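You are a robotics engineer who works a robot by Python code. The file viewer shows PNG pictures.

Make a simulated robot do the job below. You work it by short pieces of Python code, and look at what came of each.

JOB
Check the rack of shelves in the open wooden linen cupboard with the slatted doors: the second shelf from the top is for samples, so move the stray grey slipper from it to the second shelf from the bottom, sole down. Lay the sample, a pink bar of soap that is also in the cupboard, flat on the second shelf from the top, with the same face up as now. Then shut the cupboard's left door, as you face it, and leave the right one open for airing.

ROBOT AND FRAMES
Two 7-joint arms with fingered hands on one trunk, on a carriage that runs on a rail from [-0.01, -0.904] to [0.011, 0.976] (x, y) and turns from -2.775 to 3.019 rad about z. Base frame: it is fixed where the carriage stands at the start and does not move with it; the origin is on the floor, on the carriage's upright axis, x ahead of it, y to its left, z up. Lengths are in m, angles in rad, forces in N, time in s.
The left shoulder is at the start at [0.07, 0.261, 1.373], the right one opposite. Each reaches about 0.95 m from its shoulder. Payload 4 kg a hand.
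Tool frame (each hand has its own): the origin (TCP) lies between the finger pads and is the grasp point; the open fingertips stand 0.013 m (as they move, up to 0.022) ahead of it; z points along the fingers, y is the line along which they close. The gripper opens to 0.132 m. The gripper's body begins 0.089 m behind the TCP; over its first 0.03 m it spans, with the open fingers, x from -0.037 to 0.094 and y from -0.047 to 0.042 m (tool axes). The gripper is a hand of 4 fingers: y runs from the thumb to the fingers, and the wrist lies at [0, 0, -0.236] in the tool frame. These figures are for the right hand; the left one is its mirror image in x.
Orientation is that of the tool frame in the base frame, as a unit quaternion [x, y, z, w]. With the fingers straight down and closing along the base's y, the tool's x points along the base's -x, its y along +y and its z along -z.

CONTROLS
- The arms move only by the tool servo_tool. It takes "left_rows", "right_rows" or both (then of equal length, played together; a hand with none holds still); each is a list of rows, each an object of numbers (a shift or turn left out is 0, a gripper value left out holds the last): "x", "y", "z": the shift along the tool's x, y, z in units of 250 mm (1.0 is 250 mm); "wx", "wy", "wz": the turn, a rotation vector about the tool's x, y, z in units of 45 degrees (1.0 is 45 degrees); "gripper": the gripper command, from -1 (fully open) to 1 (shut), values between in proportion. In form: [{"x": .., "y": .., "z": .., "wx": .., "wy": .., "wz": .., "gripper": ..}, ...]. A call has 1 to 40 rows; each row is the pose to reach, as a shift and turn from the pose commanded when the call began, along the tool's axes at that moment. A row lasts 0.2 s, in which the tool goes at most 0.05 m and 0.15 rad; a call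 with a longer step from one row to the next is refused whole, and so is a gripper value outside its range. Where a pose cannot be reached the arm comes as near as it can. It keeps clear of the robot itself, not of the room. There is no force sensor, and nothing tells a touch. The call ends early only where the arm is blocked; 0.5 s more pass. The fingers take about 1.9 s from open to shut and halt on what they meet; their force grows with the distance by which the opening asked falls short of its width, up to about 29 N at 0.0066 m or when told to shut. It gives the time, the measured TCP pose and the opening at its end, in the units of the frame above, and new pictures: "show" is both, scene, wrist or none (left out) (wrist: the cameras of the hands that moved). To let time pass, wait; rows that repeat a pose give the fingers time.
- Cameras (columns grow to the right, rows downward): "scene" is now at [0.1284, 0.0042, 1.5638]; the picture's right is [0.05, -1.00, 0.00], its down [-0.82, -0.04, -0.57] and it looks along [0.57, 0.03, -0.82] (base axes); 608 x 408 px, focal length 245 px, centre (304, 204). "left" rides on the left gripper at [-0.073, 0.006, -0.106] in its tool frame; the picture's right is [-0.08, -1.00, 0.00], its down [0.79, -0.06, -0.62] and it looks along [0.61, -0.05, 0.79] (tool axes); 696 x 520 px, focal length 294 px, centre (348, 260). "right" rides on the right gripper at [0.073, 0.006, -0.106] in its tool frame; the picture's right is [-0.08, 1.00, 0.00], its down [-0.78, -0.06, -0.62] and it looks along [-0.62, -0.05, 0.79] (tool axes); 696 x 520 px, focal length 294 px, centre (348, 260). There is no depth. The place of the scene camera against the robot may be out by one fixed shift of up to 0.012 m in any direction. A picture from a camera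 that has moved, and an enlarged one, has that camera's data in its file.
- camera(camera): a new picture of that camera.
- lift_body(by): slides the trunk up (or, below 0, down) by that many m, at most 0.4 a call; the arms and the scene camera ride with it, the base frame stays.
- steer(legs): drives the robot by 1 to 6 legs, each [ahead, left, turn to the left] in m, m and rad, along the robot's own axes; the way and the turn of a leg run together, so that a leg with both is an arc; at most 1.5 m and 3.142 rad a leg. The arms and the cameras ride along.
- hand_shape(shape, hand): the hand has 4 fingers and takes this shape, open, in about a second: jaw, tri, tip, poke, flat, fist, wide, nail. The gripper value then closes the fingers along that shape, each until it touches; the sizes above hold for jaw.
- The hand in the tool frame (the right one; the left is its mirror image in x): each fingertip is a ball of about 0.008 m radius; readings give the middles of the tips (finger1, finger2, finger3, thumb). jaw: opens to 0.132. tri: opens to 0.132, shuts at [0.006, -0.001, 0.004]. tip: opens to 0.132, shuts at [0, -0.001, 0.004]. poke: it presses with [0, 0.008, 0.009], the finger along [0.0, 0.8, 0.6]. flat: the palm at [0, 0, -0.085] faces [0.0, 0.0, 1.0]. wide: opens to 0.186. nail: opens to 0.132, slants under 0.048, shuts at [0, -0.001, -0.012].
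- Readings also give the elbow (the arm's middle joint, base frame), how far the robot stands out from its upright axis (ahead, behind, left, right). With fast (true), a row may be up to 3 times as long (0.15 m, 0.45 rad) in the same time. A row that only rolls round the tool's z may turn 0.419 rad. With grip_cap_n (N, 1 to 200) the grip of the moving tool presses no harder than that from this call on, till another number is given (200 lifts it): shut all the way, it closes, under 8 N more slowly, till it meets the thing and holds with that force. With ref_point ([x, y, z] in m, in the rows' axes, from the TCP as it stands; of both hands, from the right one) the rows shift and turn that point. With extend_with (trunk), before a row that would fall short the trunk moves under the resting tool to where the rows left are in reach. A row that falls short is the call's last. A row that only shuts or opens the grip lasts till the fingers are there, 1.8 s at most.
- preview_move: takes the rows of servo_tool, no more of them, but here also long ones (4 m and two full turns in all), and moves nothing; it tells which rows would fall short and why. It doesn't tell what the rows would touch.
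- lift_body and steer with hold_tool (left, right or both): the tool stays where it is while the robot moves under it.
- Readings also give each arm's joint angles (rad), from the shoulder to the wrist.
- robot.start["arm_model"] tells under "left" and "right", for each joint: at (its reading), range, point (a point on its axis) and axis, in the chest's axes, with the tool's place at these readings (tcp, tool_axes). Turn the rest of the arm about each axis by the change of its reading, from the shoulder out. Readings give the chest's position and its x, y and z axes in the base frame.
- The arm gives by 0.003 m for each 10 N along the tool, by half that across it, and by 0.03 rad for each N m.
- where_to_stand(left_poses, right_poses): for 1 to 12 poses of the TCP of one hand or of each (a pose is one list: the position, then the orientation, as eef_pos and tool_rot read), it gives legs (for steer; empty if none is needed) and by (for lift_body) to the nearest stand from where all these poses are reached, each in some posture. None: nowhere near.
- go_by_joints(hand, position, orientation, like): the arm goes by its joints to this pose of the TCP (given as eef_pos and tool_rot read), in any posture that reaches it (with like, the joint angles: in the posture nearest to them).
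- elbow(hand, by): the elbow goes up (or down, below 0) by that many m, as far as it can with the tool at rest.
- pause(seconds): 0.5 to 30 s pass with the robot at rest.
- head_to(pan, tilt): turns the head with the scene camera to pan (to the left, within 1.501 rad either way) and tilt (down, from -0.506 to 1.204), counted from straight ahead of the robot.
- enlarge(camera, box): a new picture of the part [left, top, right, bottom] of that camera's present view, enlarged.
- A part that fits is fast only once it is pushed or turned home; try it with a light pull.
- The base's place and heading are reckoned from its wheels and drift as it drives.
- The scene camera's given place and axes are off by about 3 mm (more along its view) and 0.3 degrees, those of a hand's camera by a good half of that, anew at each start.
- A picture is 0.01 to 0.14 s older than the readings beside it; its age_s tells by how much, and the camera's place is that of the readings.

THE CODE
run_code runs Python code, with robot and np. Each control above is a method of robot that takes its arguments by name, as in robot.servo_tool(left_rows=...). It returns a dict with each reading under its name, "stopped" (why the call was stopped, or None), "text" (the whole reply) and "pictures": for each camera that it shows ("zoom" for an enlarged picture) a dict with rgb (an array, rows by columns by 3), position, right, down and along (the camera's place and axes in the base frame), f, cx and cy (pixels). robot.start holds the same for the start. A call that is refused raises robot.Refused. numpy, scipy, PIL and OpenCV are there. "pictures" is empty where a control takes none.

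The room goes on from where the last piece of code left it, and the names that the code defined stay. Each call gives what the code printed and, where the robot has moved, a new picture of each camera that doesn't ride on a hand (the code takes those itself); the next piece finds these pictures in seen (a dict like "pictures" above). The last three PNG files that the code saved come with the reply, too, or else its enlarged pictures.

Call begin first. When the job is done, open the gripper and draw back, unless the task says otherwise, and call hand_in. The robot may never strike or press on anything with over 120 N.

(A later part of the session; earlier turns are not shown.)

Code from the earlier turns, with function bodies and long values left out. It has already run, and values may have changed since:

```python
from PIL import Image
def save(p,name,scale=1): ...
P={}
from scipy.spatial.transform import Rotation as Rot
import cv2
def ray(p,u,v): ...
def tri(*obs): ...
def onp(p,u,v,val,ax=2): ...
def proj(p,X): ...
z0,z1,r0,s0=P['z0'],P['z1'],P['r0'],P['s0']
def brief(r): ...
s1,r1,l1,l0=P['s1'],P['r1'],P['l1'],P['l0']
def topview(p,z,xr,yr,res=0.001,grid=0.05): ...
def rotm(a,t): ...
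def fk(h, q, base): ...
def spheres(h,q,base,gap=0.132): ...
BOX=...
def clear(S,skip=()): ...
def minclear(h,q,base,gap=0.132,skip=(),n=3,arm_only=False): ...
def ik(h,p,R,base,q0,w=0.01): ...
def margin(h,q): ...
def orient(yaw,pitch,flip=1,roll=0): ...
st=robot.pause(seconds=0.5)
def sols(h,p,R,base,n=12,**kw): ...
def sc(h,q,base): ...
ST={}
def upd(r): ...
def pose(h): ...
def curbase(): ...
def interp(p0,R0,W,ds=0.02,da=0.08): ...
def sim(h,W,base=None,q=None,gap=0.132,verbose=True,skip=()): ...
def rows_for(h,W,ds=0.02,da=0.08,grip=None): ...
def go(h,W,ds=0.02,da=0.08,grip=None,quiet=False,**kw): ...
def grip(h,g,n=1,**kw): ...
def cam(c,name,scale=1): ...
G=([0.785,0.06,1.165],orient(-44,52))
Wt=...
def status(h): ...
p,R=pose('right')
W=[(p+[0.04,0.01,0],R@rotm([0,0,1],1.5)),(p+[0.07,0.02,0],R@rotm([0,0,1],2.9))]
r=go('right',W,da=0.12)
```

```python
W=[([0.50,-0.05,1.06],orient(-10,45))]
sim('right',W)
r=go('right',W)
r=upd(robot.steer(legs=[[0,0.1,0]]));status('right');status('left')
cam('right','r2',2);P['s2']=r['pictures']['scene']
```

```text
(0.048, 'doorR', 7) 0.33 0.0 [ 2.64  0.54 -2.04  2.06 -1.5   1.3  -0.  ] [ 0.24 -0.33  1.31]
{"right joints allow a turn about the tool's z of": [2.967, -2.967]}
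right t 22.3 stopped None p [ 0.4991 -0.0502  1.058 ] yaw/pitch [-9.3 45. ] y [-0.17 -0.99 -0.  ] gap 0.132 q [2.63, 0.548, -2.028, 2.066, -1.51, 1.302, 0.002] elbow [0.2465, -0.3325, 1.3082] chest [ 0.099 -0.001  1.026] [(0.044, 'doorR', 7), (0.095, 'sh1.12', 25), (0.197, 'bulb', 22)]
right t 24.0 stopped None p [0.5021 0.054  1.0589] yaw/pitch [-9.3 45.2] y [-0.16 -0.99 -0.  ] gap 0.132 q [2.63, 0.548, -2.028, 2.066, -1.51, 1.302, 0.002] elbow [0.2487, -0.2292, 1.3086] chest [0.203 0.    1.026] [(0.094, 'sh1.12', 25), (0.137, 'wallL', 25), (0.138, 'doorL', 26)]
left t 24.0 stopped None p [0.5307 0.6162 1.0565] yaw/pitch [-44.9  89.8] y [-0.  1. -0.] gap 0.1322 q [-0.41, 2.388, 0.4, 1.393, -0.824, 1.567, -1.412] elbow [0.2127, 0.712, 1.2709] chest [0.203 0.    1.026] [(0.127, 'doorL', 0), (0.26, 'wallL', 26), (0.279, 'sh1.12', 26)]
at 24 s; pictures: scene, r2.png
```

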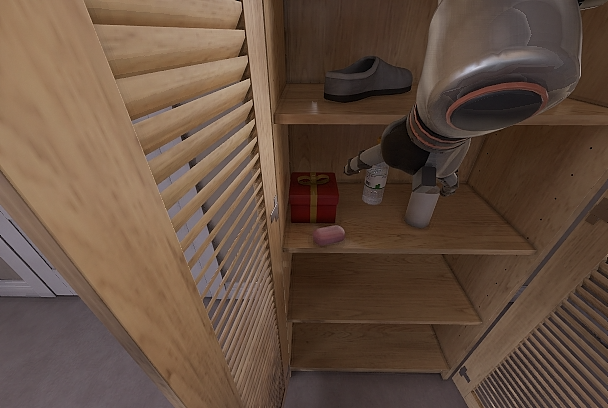

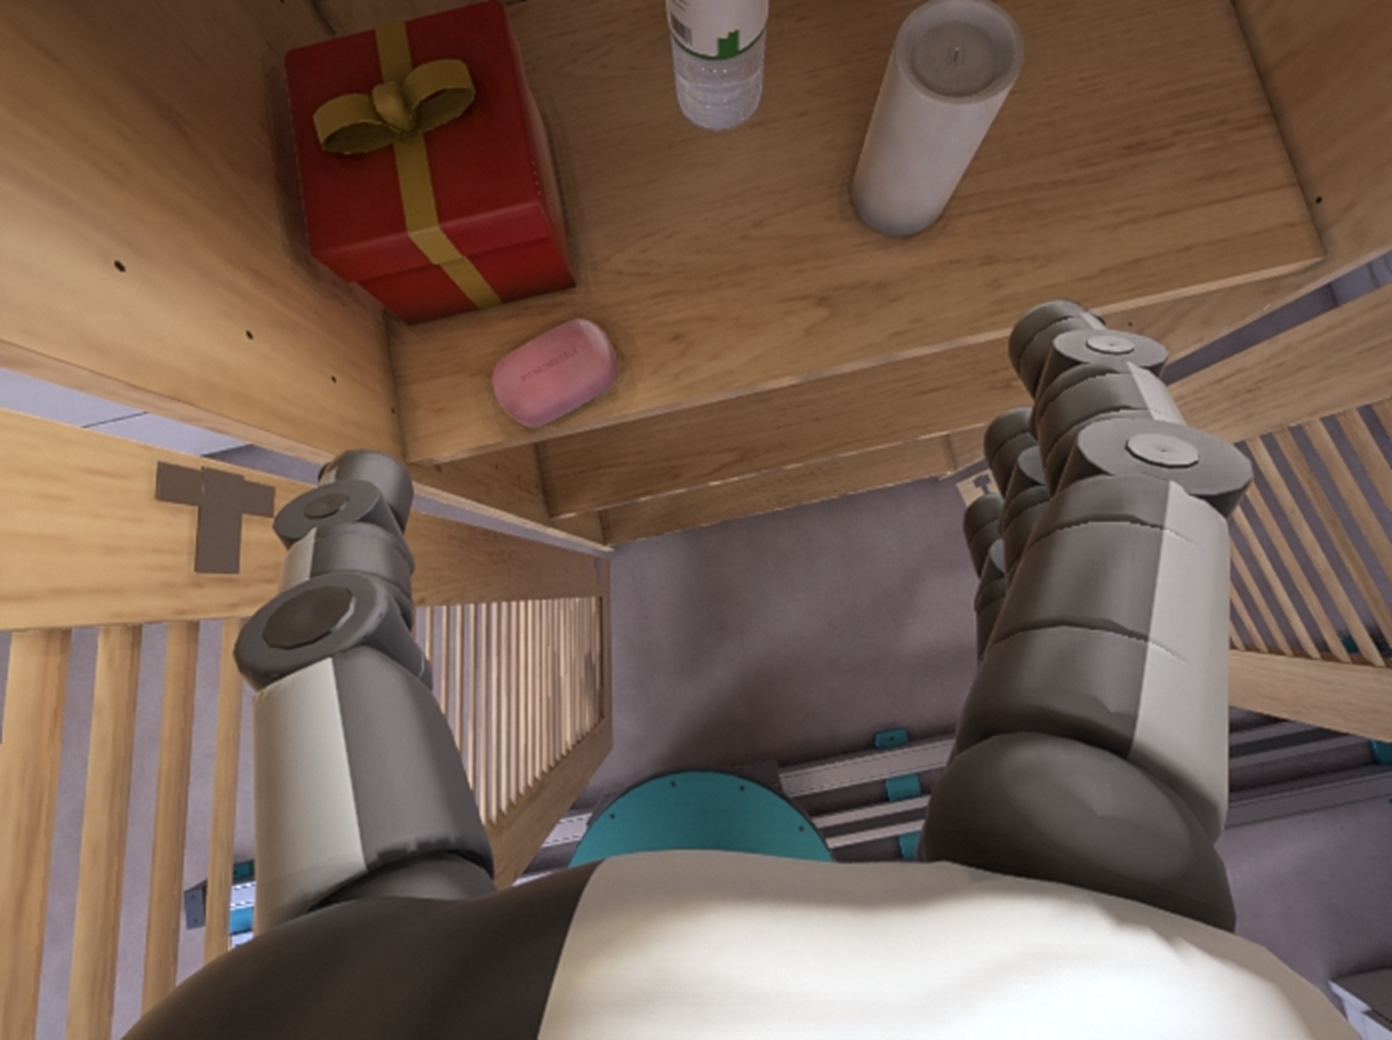

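```python
z=robot.enlarge(camera='right',box=[190,110,364,240]);P['zs0']=z['pictures']['zoom']
r=upd(robot.lift_body(by=0.21));status('right')
W=[([0.60,-0.02,1.27],orient(-10,28))]
sim('right',W)
r=go('right',W)
cam('right','r3',2)
```

```text
right t 27.1 stopped None p [0.501  0.054  1.2672] yaw/pitch [-9.3 45.3] y [-0.16 -0.99 -0.  ] gap 0.132 q [2.63, 0.548, -2.028, 2.066, -1.51, 1.304, 0.0] elbow [0.2497, -0.2293, 1.5177] chest [0.204 0.    1.235] [(0.112, 'sh1.47', 18), (0.136, 'wallL', 25), (0.138, 'doorL', 26)]
   (0.064, 'sh1.47', 18) 0.34 0.0 [ 2.58  0.66 -2.18  2.07 -1.97  1.2   0.06] [ 0.25 -0.26  1.49]
{"right joints allow a turn about the tool's z of": [3.142, -3.142]}
right t 29.1 stopped None p [ 0.5984 -0.019   1.2713] yaw/pitch [-10.1  27.9] y [-0.18 -0.98 -0.  ] gap 0.132 q [2.536, 0.682, -2.112, 2.079, -1.988, 1.25, 0.038] elbow [0.261, -0.2709, 1.4793] chest [0.203 0.    1.236] [(0.065, 'sh1.47', 18), (0.103, 'doorR', 7), (0.117, 'sh1.12', 19)]
at 29 s; pictures: scene, r3.png
```

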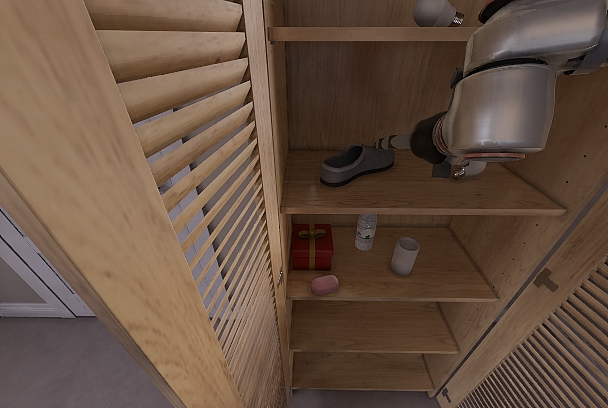

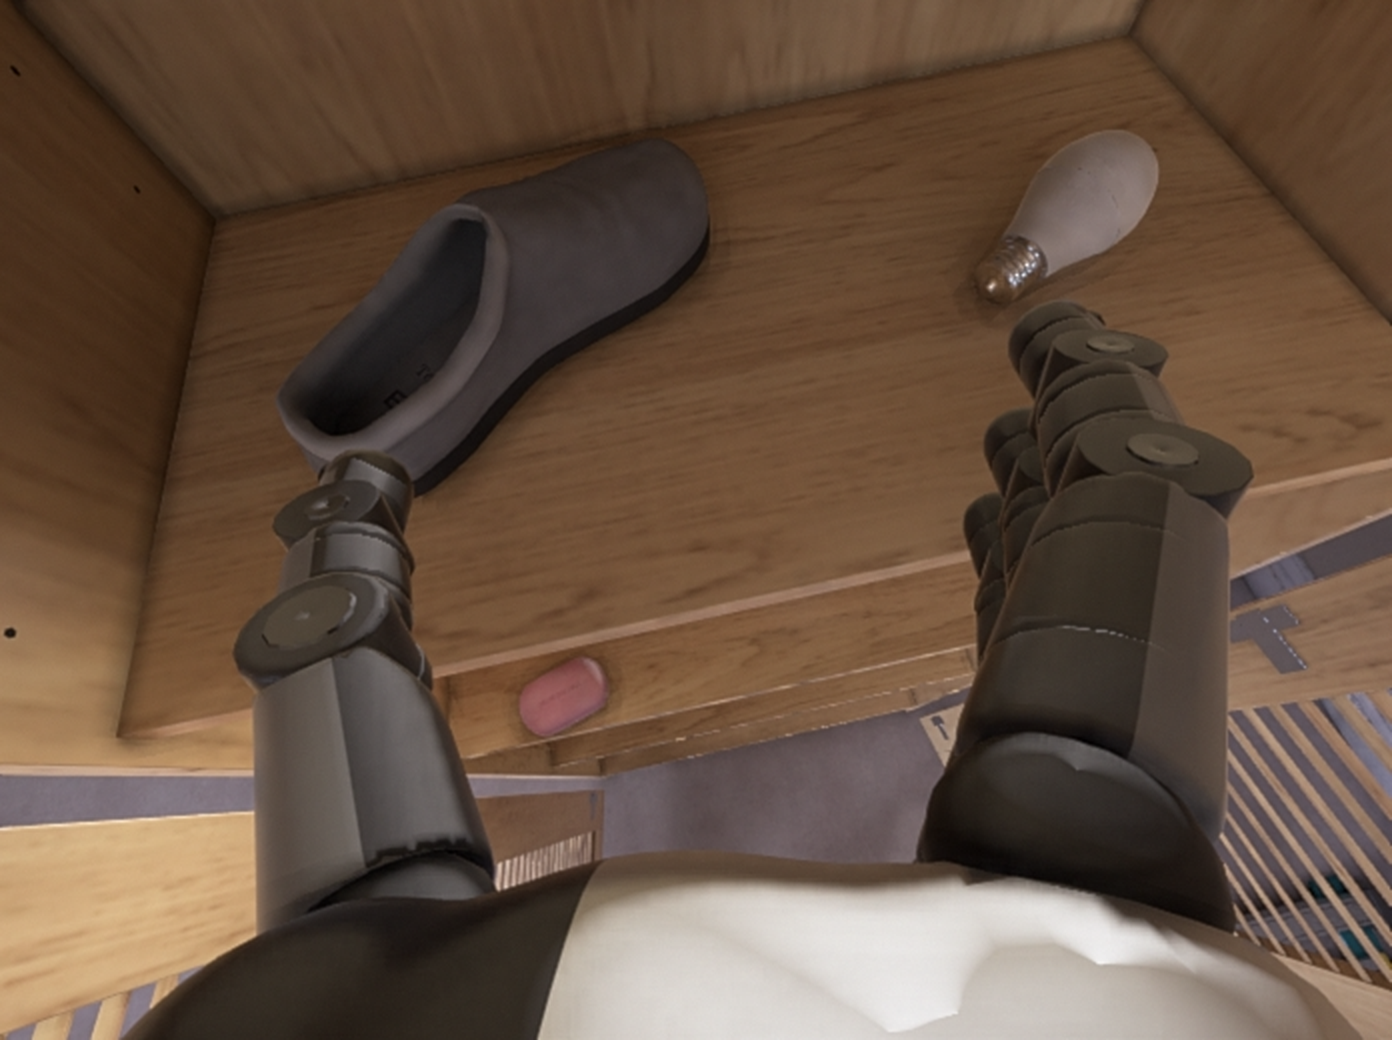

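```python
W=[([0.71,0.05,1.26],orient(-22,25))]
sim('right',W+[([0.775,0.065,1.22],orient(-32,36)),G])
r=go('right',W)
cam('right','r4',2)
```

```text
(0.043, 'sh1.47', 18) 0.46 0.0 [ 2.32  0.29 -2.1   1.6  -2.02  1.33  0.14] [ 0.35 -0.14  1.47]
   (0.026, 'sh1.47', 12) 0.47 0.0 [ 2.12  0.13 -2.07  1.11 -1.84  1.36 -0.05] [ 0.4  -0.08  1.42]
   (0.013, 'sh1.12', 19) 0.45 0.0 [ 1.96  0.05 -2.01  0.74 -1.66  1.47 -0.17] [ 0.42 -0.05  1.37]
{"right joints allow a turn about the tool's z of": [3.491, -3.142]}
right t 31.1 stopped None p [0.7098 0.0478 1.2597] yaw/pitch [-21.8  25.1] y [-0.37 -0.93  0.  ] gap 0.132 q [2.313, 0.298, -2.098, 1.607, -2.026, 1.335, 0.14] elbow [0.3515, -0.1378, 1.4712] chest [0.203 0.    1.236] [(0.05, 'sh1.47', 18), (0.086, 'wallL', 14), (0.09, 'doorL', 14)]
at 31 s; pictures: scene, r4.png
```

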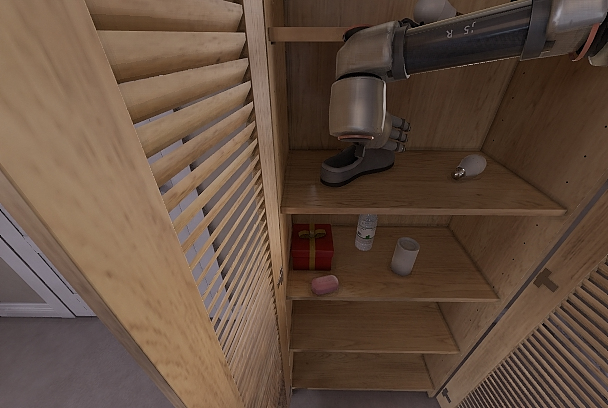

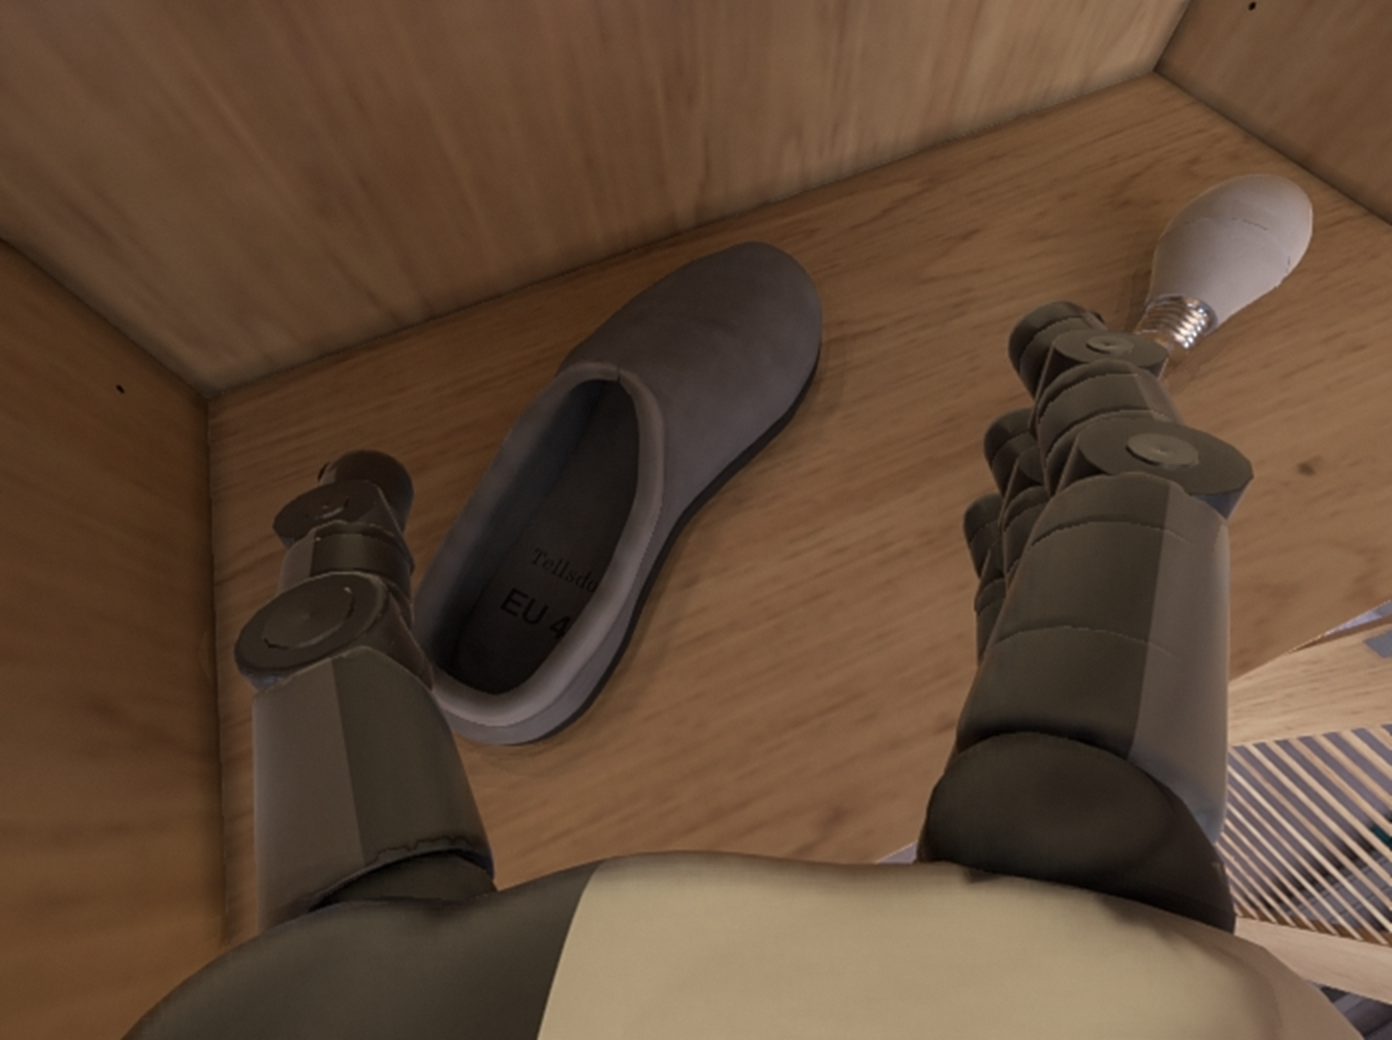

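```python
r2,r3,r4=P['r2'],P['r3'],P['r4']
def T(*o):return tri(*[(p,u/2,v/2) for p,u,v in o])
print('back L',T((r3,217,219),(r4,208,398)))
print('back R',T((r3,1131,36),(r4,1153,70),(r0,468,768)))
print('knot',T((r4,1306,467),(r0,548,608)))
print('tongue',T((r3,481,211),(r4,619,372)))
print('E of EU',T((r3,394,402),(r4,560,622)))
print('hole',T((r3,137,188),(r4,120,389)))
print('front L corner on z',onp(r3,118/2,736/2,1.125),onp(r3,900/2,565/2,1.125))
print('wick',T((r2,955,57),(r1,651,748)))
print('gift fr corner',T((r2,576,286),(r1,901,630)))
print('sh3 R',T((r2,1323,258),(z1,152,486)))
a=[topview(P[k],z,(0.6,1.0),(-0.15,0.28),0.0008) for k,z in [('r3',1.127),('r4',1.127),('r3',1.18),('r4',1.18)]]
Image.fromarray(np.vstack([np.hstack(a[:2]),np.hstack(a[2:])])).save('t.png')
z=robot.enlarge(camera='scene',box=[300,0,500,160]);save(z['pictures']['zoom'],'zw.png',2);P['zw']=z['pictures']['zoom']
```

```text
back L (array([0.9582, 0.2523, 1.1232]), [0.001, 0.001])
back R (array([ 0.9625, -0.4126,  1.1127]), [0.0015, 0.0033, 0.0029])
knot (array([ 0.6724, -0.2385,  1.1136]), [0.0023, 0.0023])
tongue (array([0.7974, 0.0455, 1.2026]), [0.0005, 0.0005])
E of EU (array([0.726 , 0.1007, 1.1735]), [0.0022, 0.0022])
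hole (array([0.9211, 0.2541, 1.173 ]), [0.0006, 0.0006])
front L corner on z [0.6155 0.2535 1.125 ] [ 0.6116 -0.1055  1.125 ]
wick (array([ 0.7363, -0.135 ,  0.8817]), [0.0003, 0.0003])
gift fr corner (array([0.7243, 0.1152, 0.7706]), [0.0005, 0.0005])
sh3 R (array([ 0.6096, -0.4034,  0.7707]), [0.0014, 0.0014])
at 31 s; pictures: t.png, zw.png
```

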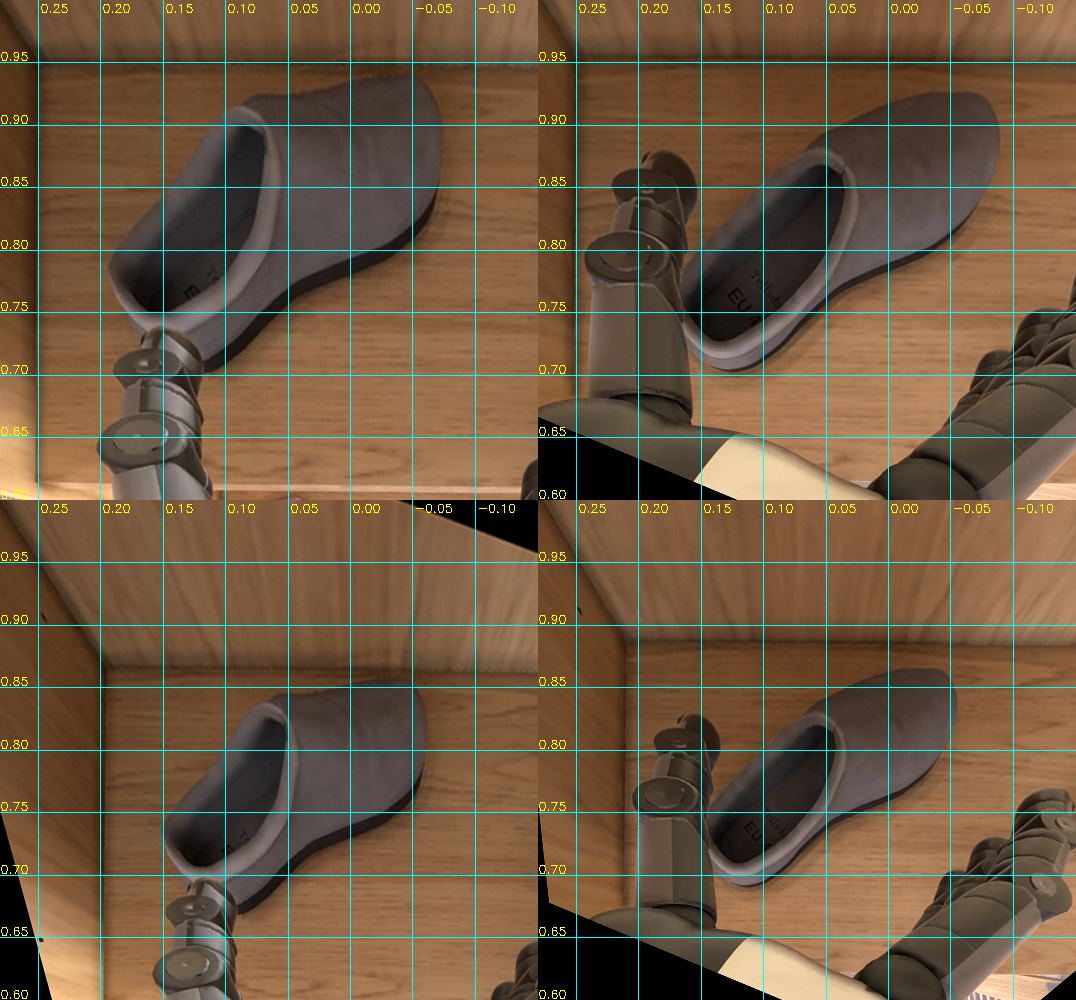

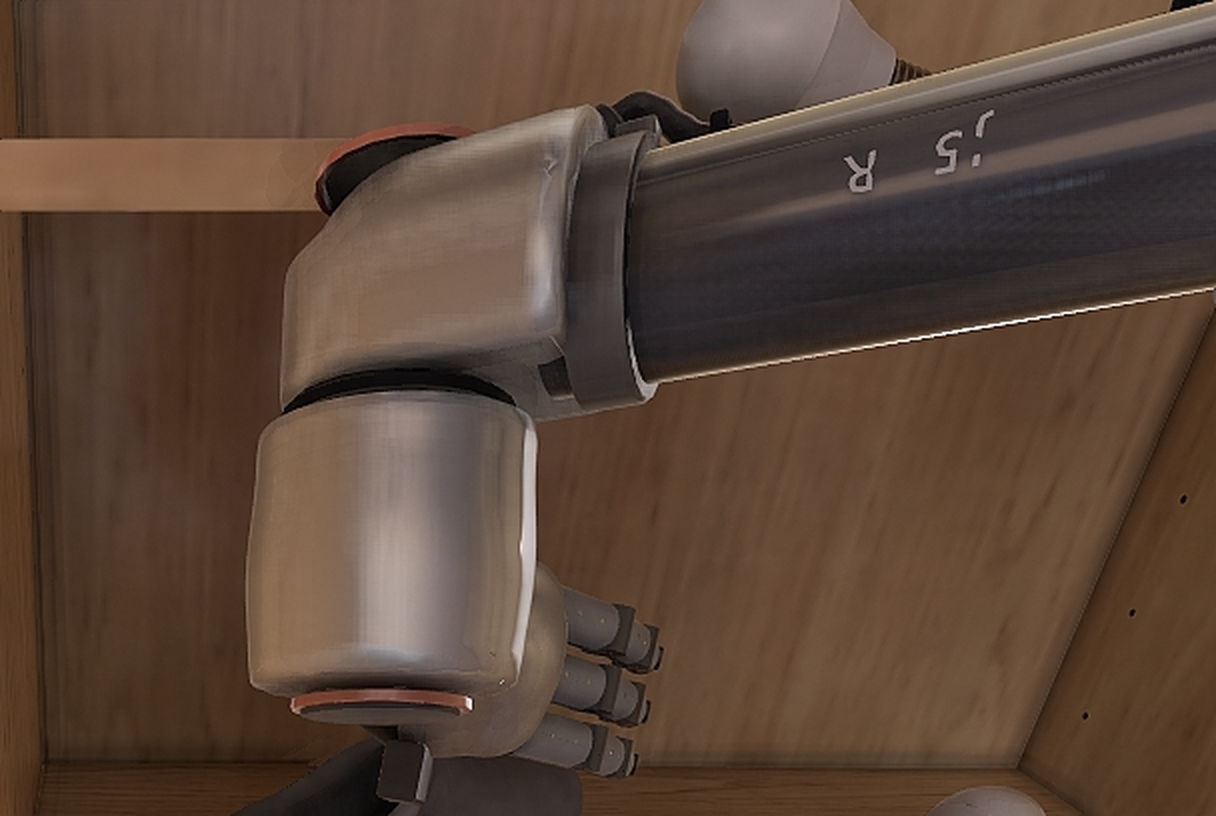

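```python
zw=P['zw'];q=ST['right_joint angles'];p,R,pts,axs=fk('right',q,curbase())
print(pts[5],axs[5],axs[4])
im=cv2.resize(np.ascontiguousarray(zw['rgb']),None,fx=2,fy=2)
off=np.array([0.005,0.004,0.005])
for s in np.arange(-0.12,0.121,0.02):
    u=proj(zw,pts[5]+s*axs[5]+off)*2;cv2.circle(im,tuple(map(int,u)),3,(0,255,0),-1);cv2.putText(im,'%.2f'%s,(int(u[0])+5,int(u[1])),0,0.45,(255,255,0),1)
for s in np.arange(-0.06,0.2,0.02):
    u=proj(zw,pts[5]+s*axs[4]*np.sign(axs[4]@(pts[4]-pts[5]))+off)*2;cv2.circle(im,tuple(map(int,u)),3,(0,255,255),-1)
for t in r['right_fingertips']:
    u=proj(zw,p+R@np.array(t)+off)*2;cv2.circle(im,tuple(map(int,u)),3,(255,0,0),-1)
Image.fromarray(im).save('t.png')
```

```text
[0.5112 0.128  1.359 ] [-0.4406  0.025  -0.8973] [ 0.5008  0.8364 -0.2226]
at 31 s; pictures: t.png
```

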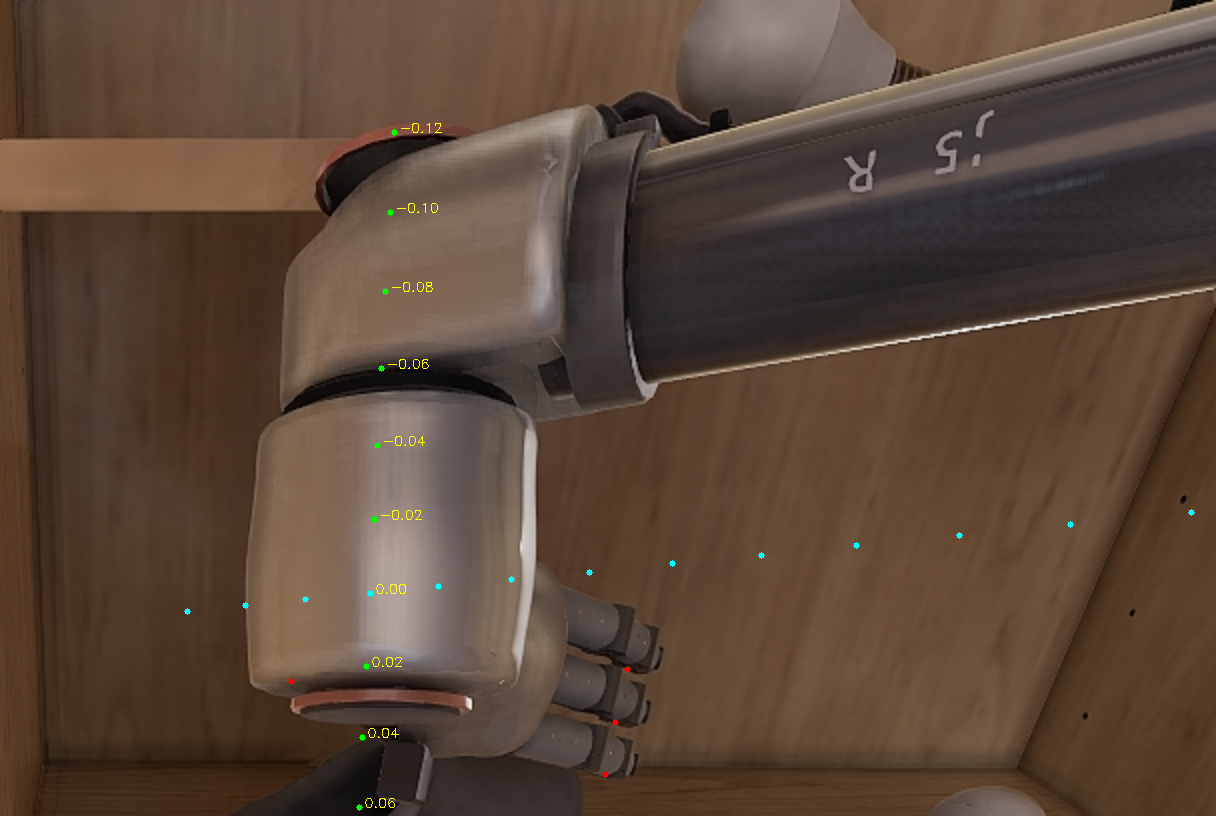

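```python
r=go('right',[([0.64,0.03,1.25],orient(-22,25))])
def overlay(p,h,name,scale=2,off=np.array([0.008,-0.002,0.005]),S=None):
    q=ST[h+'_joint angles'];pp,R,pts,axs=fk(h,q,curbase())
    im=cv2.resize(np.ascontiguousarray(p['rgb']),None,fx=scale,fy=scale,interpolation=cv2.INTER_CUBIC)
    def pt(X):
        if (X+off-p['position'])@p['along']<0.03:return None
        return tuple(map(int,np.clip(proj(p,X+off)*scale,-5000,5000)))
    cols=[(255,0,0),(255,128,0),(255,255,0),(255,0,255),(0,255,255),(0,255,0),(128,128,255)]
    if S is None:
      for i in range(1,7):
        for s in np.arange(-0.12,0.121,0.02) if i in(1,3,5) else np.arange(-0.3,0.301,0.02):
            u=pt(pts[i]+s*axs[i])
            if u:
                cv2.circle(im,u,5 if abs(s)<1e-6 else 2,cols[i],-1)
                if abs(abs(s)-0.1)<1e-6:cv2.putText(im,'j%d %.1f'%(i+1,s),u,0,0.45,cols[i],1)
    else:
      for s in S:
        u=pt(s[:3]);d=np.linalg.norm(s[:3]+off-p['position'])
        if u and d>s[3]*1.2:
            c=s[:3]+off;v=(c-p['position'])/d;e1=np.cross(v,[0,0,1]);e1/=np.linalg.norm(e1);e2=np.cross(v,e1)
            ring=[pt(s[:3]+s[3]*(np.cos(a)*e1+np.sin(a)*e2)) for a in np.linspace(0,6.283,30)]
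            if all(ring):cv2.polylines(im,[np.array(ring)],True,(0,255,0),1)
    Image.fromarray(im).save(name)
r=upd(robot.head_to(pan=-0.7,tilt=0.1));overlay(r['pictures']['scene'],'right','o1.png');P['o1']=r['pictures']['scene']
r=upd(robot.head_to(pan=-1.4,tilt=0.35));overlay(r['pictures']['scene'],'right','o2.png');P['o2']=r['pictures']['scene']
```

```text
{"right joints allow a turn about the tool's z of": [3.142, -3.316]}
right t 32.5 stopped None p [0.641  0.0321 1.2508] yaw/pitch [-22.1  24.8] y [-0.38 -0.93  0.  ] gap 0.132 q [2.4, 0.368, -2.101, 1.869, -2.014, 1.426, 0.281] elbow [0.3274, -0.1697, 1.4895] chest [0.204 0.    1.236] [(0.064, 'sh1.47', 18), (0.093, 'sh1.12', 19), (0.114, 'doorL', 14)]
at 35 s; pictures: scene, o1.png, o2.png
```

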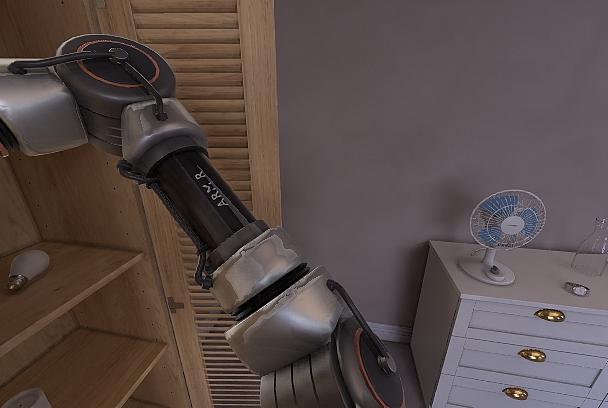

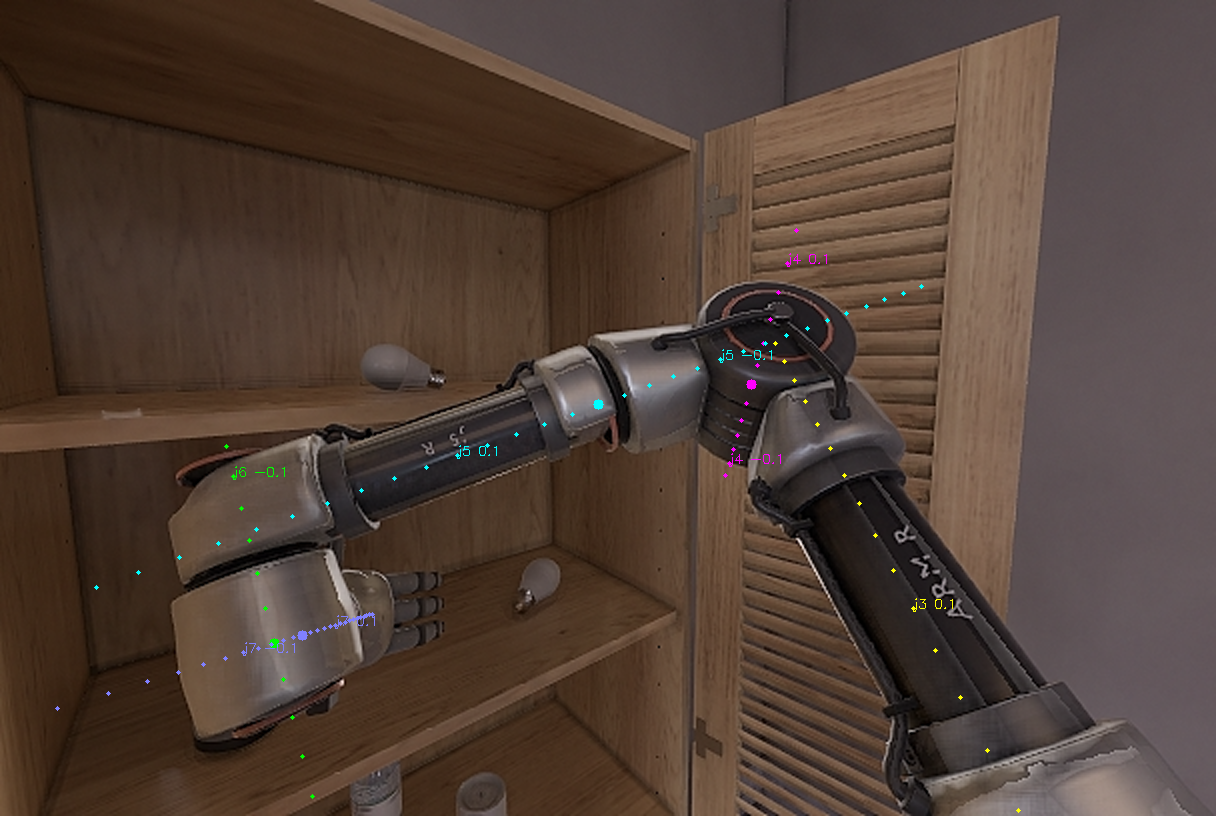

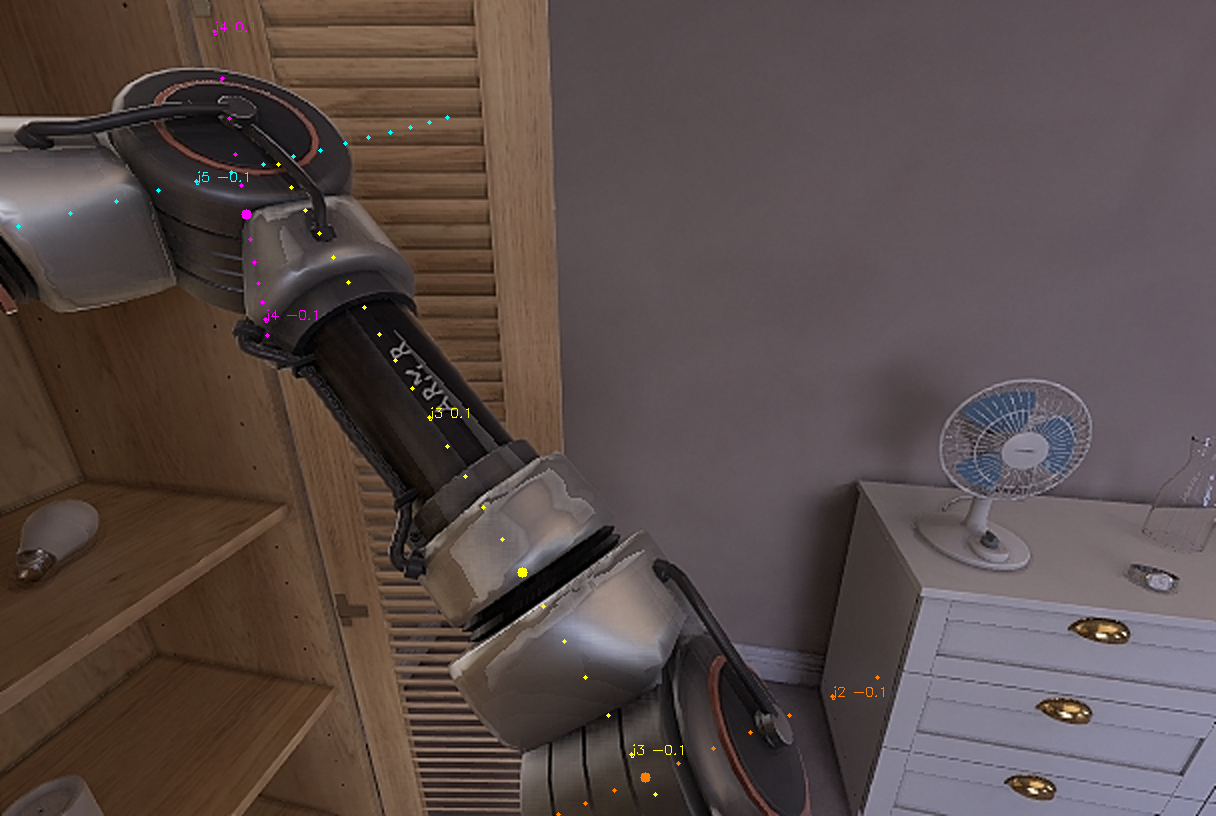

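```python
def spheres(h,q,base,gap=0.132):
    p,R,pts,axs=fk(h,q,base);S=[]
    def seg(a,b,r0,r1,n):
        for s in np.linspace(0,1,n):S.append([*(a+(b-a)*s),r0+(r1-r0)*s])
    d=(pts[4]-pts[5])@axs[5];a6=axs[5]*np.sign(d)
    seg(pts[1],pts[2],0.08,0.07,2);seg(pts[2]+(pts[3]-pts[2])*0.2,pts[2]+(pts[3]-pts[2])*0.75,0.05,0.06,3);S.append([*pts[3],0.078]);seg((pts[3]+pts[4])/2,pts[4],0.06,0.055,2) #0-7
    wtop=pts[5]+a6*0.08
    seg(pts[4]+(wtop-pts[4])*0.25,pts[4]+(wtop-pts[4])*0.8,0.04,0.044,4) #8-11
    S.append([*wtop,0.047]);S.append([*(pts[5]+a6*0.04),0.043]);S.append([*(pts[5]-a6*0.003),0.048]) #12,13,14
    sx=1 if h=='right' else -1
    loc=[[0,0,-0.19,0.04],[0,0,-0.155,0.038],[0,0,-0.118,0.045],[sx*0.078,0.006,-0.11,0.025]] #15-18
    for x in(-0.023,0.023):
        loc+= [[x,gap/2+0.008,0.005,0.009],[x,gap/2*0.9+0.012,-0.04,0.014],[x,0.04,-0.08,0.016]]
    loc+=[[0,-gap/2-0.01,0.004,0.009],[0,-gap/2*0.9-0.014,-0.04,0.014],[0,-0.04,-0.08,0.016]]
    for l in loc:S.append([*(p+R@np.array(l[:3])),l[3]])
    return np.array(S),p,R,pts
BOX['wallL']=([0.588,0.252,0],[0.97,0.272,1.82],0);BOX['back']=([0.955,-0.42,0],[0.98,0.275,1.82],0)
for k in list(BOX):
    if k.startswith('sh'):del BOX[k]
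for z in(0.085,0.431,0.777,1.123,1.467,1.812):BOX['sh%.2f'%z]=([0.609,-0.41,z-0.019],[0.96,0.26,z],0)
S=spheres('right',ST['right_joint angles'],curbase())[0]
overlay(P['o1'],'right','o1.png',S=S)
print(minclear('right',[2.313, 0.298, -2.098, 1.607, -2.026, 1.335, 0.14],curbase()))
for base in [(0.204,0,1.236),(0.204,0,1.36),(0.204,0.2,1.3)]:
 for yaw,pitch in[(-38,40),(-38,33),(-33,30),(-42,45)]:
  for q0 in([1.96,0.05,-2.0,0.74,-1.66,1.47,-0.17],[1.6,0.1,-1.2,0.8,-2.4,1.7,-0.1],[1.4,0.1,-1.58,1.14,0.76,-1.67,2.9]):
    q,e=ik('right',np.array([0.785,0.07,1.161]),orient(yaw,pitch),base,q0)
    print(base,yaw,pitch,round(e,3),q.round(2),minclear('right',q,base,arm_only=True,n=2))
```

```text
[(0.018, 'sh1.47', 12), (0.084, 'wallL', 12), (0.1, 'doorL', 12)]
(0.204, 0, 1.236) -38 40 0.0 [ 2.01  0.06 -2.09  0.97 -1.81  1.38 -0.01] [(0.021, 'wallL', 14), (0.026, 'sh1.47', 10)]
(0.204, 0, 1.236) -38 40 0.0 [ 1.67  0.16 -1.34  1.05 -2.5   1.73 -0.2 ] [(0.021, 'wallL', 14), (0.028, 'sh1.47', 12)]
(0.204, 0, 1.236) -38 40 0.0 [ 1.34  0.05 -1.1   1.24  0.25 -1.91  2.97] [(-0.018, 'wallL', 12), (0.006, 'doorL', 12)]
(0.204, 0, 1.236) -38 33 0.0 [ 2.03  0.03 -2.15  1.04 -1.89  1.38  0.1 ] [(0.011, 'wallL', 14), (0.037, 'sh1.47', 10)]
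(0.204, 0, 1.236) -38 33 0.0 [ 1.67  0.16 -1.41  1.12 -2.57  1.73 -0.13] [(0.01, 'wallL', 14), (0.039, 'doorL', 14)]
(0.204, 0, 1.236) -38 33 0.0 [ 1.3   0.05 -1.12  1.27  0.11 -1.89  2.97] [(-0.024, 'wallL', 12), (-0.002, 'doorL', 12)]
(0.204, 0, 1.236) -33 30 0.0 [ 2.06  0.06 -2.17  1.15 -1.96  1.32  0.14] [(0.022, 'wallL', 14), (0.043, 'sh1.47', 10)]
(0.204, 0, 1.236) -33 30 0.0 [ 1.66  0.21 -1.43  1.23 -2.6   1.69 -0.14] [(0.021, 'wallL', 14), (0.044, 'doorL', 14)]
(0.204, 0, 1.236) -33 30 0.0 [ 1.29  0.12 -1.18  1.37  0.12 -1.84  2.97] [(-0.009, 'wallL', 12), (0.01, 'doorL', 12)]
(0.204, 0, 1.236) -42 45 0.0 [ 1.98  0.04 -2.06  0.85 -1.74  1.43 -0.07] [(0.016, 'sh1.47', 12), (0.02, 'wallL', 14)]
(0.204, 0, 1.236) -42 45 0.0 [ 1.67  0.11 -1.3   0.92 -2.46  1.75 -0.22] [(0.018, 'sh1.47', 12), (0.02, 'wallL', 14)]
(0.204, 0, 1.236) -42 45 0.0 [ 1.36 -0.01 -1.03  1.12  0.28 -1.94  2.97] [(-0.024, 'wallL', 12), (0.01, 'doorL', 12)]
(0.204, 0, 1.36) -38 40 0.0 [ 1.85  0.03 -2.17  1.   -1.91  1.28  0.16] [(0.002, 'sh1.47', 9), (0.022, 'wallL', 14)]
(0.204, 0, 1.36) -38 40 0.0 [ 1.49  0.16 -1.41  1.08 -2.58  1.63 -0.07] [(0.021, 'wallL', 14), (0.027, 'sh1.47', 12)]
(0.204, 0, 1.36) -38 40 0.0 [ 1.08  0.01 -1.02  1.2   0.   -1.77  2.97] [(-0.018, 'wallL', 12), (0.006, 'doorL', 12)]
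(0.204, 0, 1.36) -38 33 0.0 [ 1.86 -0.01 -2.23  1.04 -1.99  1.3   0.28] [(0.012, 'wallL', 14), (0.016, 'sh1.47', 9)]
(0.204, 0, 1.36) -38 33 0.0 [ 1.5   0.16 -1.48  1.13 -2.67  1.64  0.  ] [(0.011, 'wallL', 14), (0.039, 'doorL', 14)]
(0.204, 0, 1.36) -38 33 0.0 [ 1.03  0.   -1.02  1.2  -0.17 -1.73  2.97] [(-0.024, 'wallL', 12), (-0.002, 'doorL', 12)]
(0.204, 0, 1.36) -33 30 0.0 [ 1.88  0.01 -2.26  1.14 -2.07  1.26  0.33] [(0.022, 'sh1.47', 9), (0.022, 'wallL', 12)]
(0.204, 0, 1.36) -33 30 0.0 [ 1.49  0.21 -1.51  1.23 -2.7   1.61  0.  ] [(0.022, 'wallL', 14), (0.044, 'doorL', 14)]
(0.204, 0, 1.36) -33 30 0.0 [ 1.02  0.07 -1.09  1.29 -0.15 -1.69  2.97] [(-0.009, 'wallL', 12), (0.01, 'doorL', 12)]
(0.204, 0, 1.36) -42 45 0.0 [ 1.82  0.02 -2.13  0.89 -1.82  1.32  0.09] [(-0.002, 'sh1.47', 9), (0.021, 'wallL', 14)]
(0.204, 0, 1.36) -42 45 0.0 [ 1.5   0.13 -1.37  0.97 -2.53  1.65 -0.09] [(0.017, 'sh1.47', 12), (0.02, 'wallL', 14)]
(0.204, 0, 1.36) -42 45 0.0 [ 1.11 -0.04 -0.95  1.11  0.03 -1.81  2.97] [(-0.024, 'wallL', 12), (0.01, 'doorL', 12)]
(0.204, 0.2, 1.3) -38 40 0.0 [ 2.02  0.34 -2.2   1.29 -1.9   1.4   0.23] [(0.001, 'sh1.47', 8), (0.022, 'wallL', 14)]
(0.204, 0.2, 1.3) -38 40 0.0 [ 1.57  0.49 -1.38  1.36 -2.5   1.81 -0.04] [(0.021, 'wallL', 14), (0.027, 'sh1.47', 12)]
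(0.204, 0.2, 1.3) -38 40 0.0 [ 1.    0.18 -0.73  1.46 -0.16 -1.98  2.79] [(-0.028, 'wallL', 12), (0.003, 'doorL', 12)]
(0.204, 0.2, 1.3) -38 33 0.0 [ 2.03  0.3  -2.26  1.33 -1.98  1.42  0.34] [(0.011, 'sh1.47', 7), (0.012, 'wallL', 14)]
(0.204, 0.2, 1.3) -38 33 0.0 [ 1.58  0.48 -1.45  1.41 -2.59  1.82  0.02] [(0.011, 'wallL', 14), (0.039, 'doorL', 14)]
(0.204, 0.2, 1.3) -38 33 0.0 [ 1.06  0.3  -0.98  1.52 -0.05 -1.97  2.97] [(-0.024, 'wallL', 12), (-0.002, 'doorL', 12)]
(0.204, 0.2, 1.3) -33 30 0.0 [ 2.05  0.31 -2.29  1.42 -2.06  1.38  0.37] [(0.017, 'sh1.47', 7), (0.019, 'wallL', 12)]
(0.204, 0.2, 1.3) -33 30 0.0 [ 1.58  0.53 -1.48  1.5  -2.63  1.78  0.01] [(0.022, 'wallL', 14), (0.044, 'doorL', 14)]
(0.204, 0.2, 1.3) -33 30 0.0 [ 1.05  0.37 -1.03  1.6  -0.04 -1.91  2.97] [(-0.009, 'wallL', 12), (0.01, 'doorL', 12)]
(0.204, 0.2, 1.3) -42 45 0.0 [ 1.99  0.34 -2.16  1.2  -1.82  1.43  0.18] [(-0.004, 'sh1.47', 8), (0.021, 'wallL', 14)]
(0.204, 0.2, 1.3) -42 45 0.0 [ 1.57  0.46 -1.34  1.27 -2.45  1.83 -0.05] [(0.016, 'sh1.47', 12), (0.021, 'wallL', 14)]
(0.204, 0.2, 1.3) -42 45 0.0 [ 0.99  0.02 -0.51  1.33 -0.34 -1.97  2.67] [(-0.038, 'wallL', 12), (0.016, 'doorL', 12)]
at 35 s; pictures: o1.png
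```

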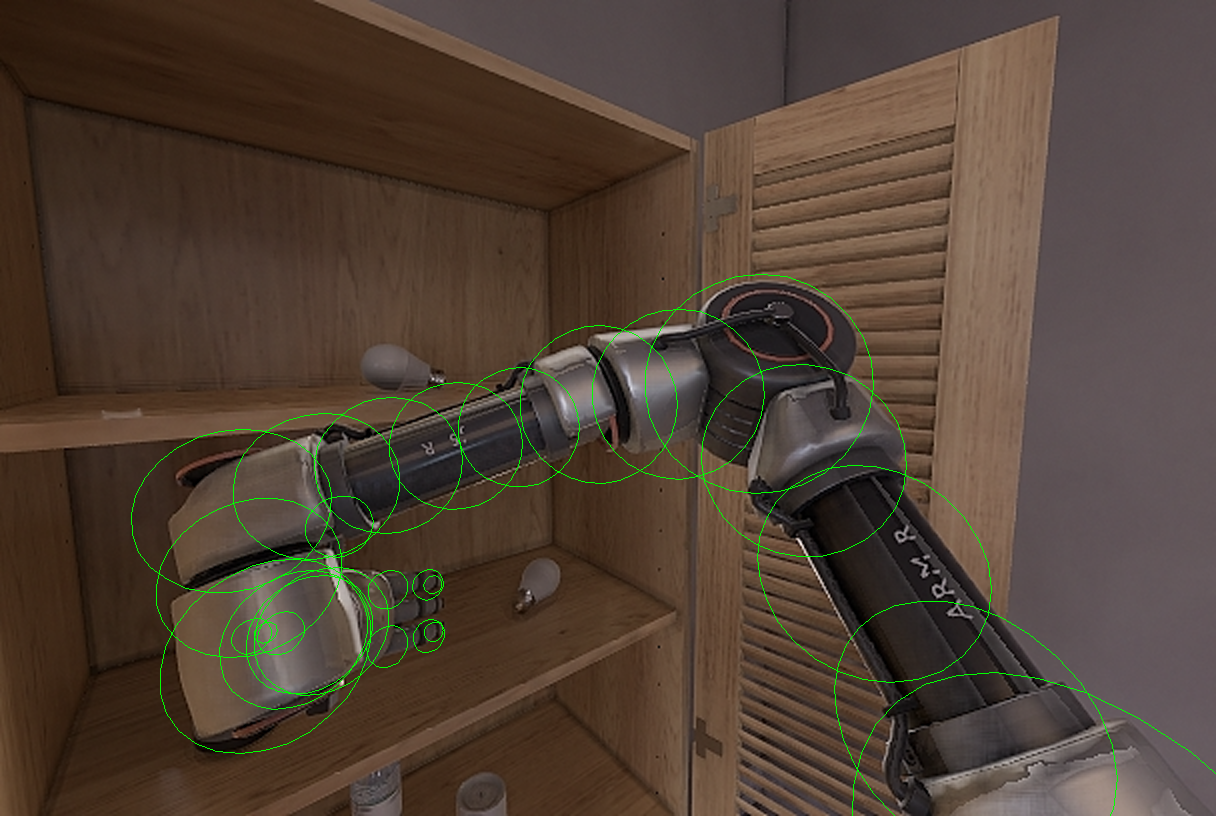

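```python
r=upd(robot.lift_body(by=-0.07,hold_tool='right'));status('right')
r=upd(robot.head_to(pan=-0.15,tilt=0.35))
A=([0.69,0.045,1.225],orient(-24,21));B=([0.775,0.065,1.212],orient(-28,22));G=([0.785,0.068,1.165],orient(-35,38))
sim('right',[A,B,G,([0.78,0.06,1.18],orient(-35,35)),([0.68,0.0,1.18],orient(-35,35))])
```

```text
right t 37.1 stopped None p [0.6395 0.0325 1.2508] yaw/pitch [-22.2  24.8] y [-0.38 -0.93  0.  ] gap 0.132 q [2.492, 0.391, -2.061, 1.777, -1.909, 1.421, 0.115] elbow [0.2998, -0.1735, 1.4416] chest [0.203 0.    1.168] [(0.062, 'sh1.47', 18), (0.096, 'sh1.12', 19), (0.125, 'wallL', 26)]
   (0.063, 'sh1.47', 12) 0.46 0.0 [ 2.39  0.29 -2.11  1.65 -2.02  1.4   0.18] [ 0.33 -0.14  1.42]
   (0.026, 'sh1.47', 12) 0.45 0.0 [ 2.23  0.14 -2.11  1.26 -2.02  1.34  0.05] [ 0.38 -0.08  1.38]
   (0.012, 'sh1.12', 19) 0.47 0.0 [ 2.1   0.09 -2.04  0.97 -1.81  1.4  -0.12] [ 0.4  -0.06  1.34]
   (0.02, 'sh1.47', 12) 0.51 0.0 [ 2.14  0.11 -2.06  1.03 -1.84  1.41 -0.09] [ 0.4  -0.07  1.36]
   (0.02, 'sh1.47', 12) 0.48 0.0 [ 2.31  0.35 -2.08  1.55 -1.84  1.49  0.13] [ 0.35 -0.16  1.4 ]
at 39 s; pictures: scene
```

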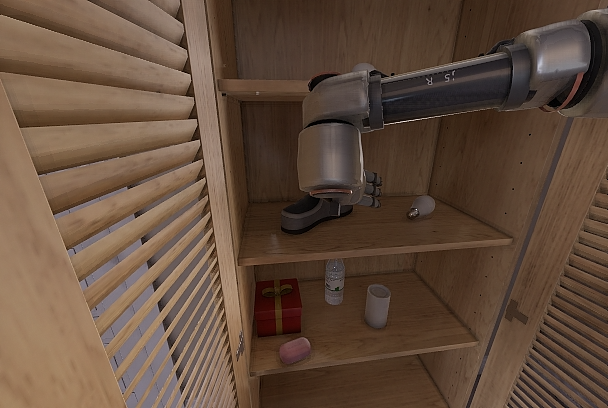

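```python
B=([0.772,0.065,1.21],orient(-28,21))
r=go('right',[A,B],ds=0.012,da=0.05)
cam('right','r5',2)
z=robot.enlarge(camera='scene',box=[210,60,420,260]);save(z['pictures']['zoom'],'zw.png',2)
```

```text
{"right joints allow a turn about the tool's z of": [3.316, -3.142]}
right t 42.1 stopped None p [0.7735 0.0668 1.2107] yaw/pitch [-27.6  21.1] y [-0.46 -0.89  0.  ] gap 0.132 q [2.225, 0.143, -2.1, 1.281, -2.053, 1.347, 0.066] elbow [0.3768, -0.0853, 1.3815] chest [0.203 0.    1.168] [(0.031, 'sh1.47', 12), (0.036, 'wallL', 14), (0.055, 'doorL', 14)]
at 42 s; pictures: scene, r5.png, zw.png
```

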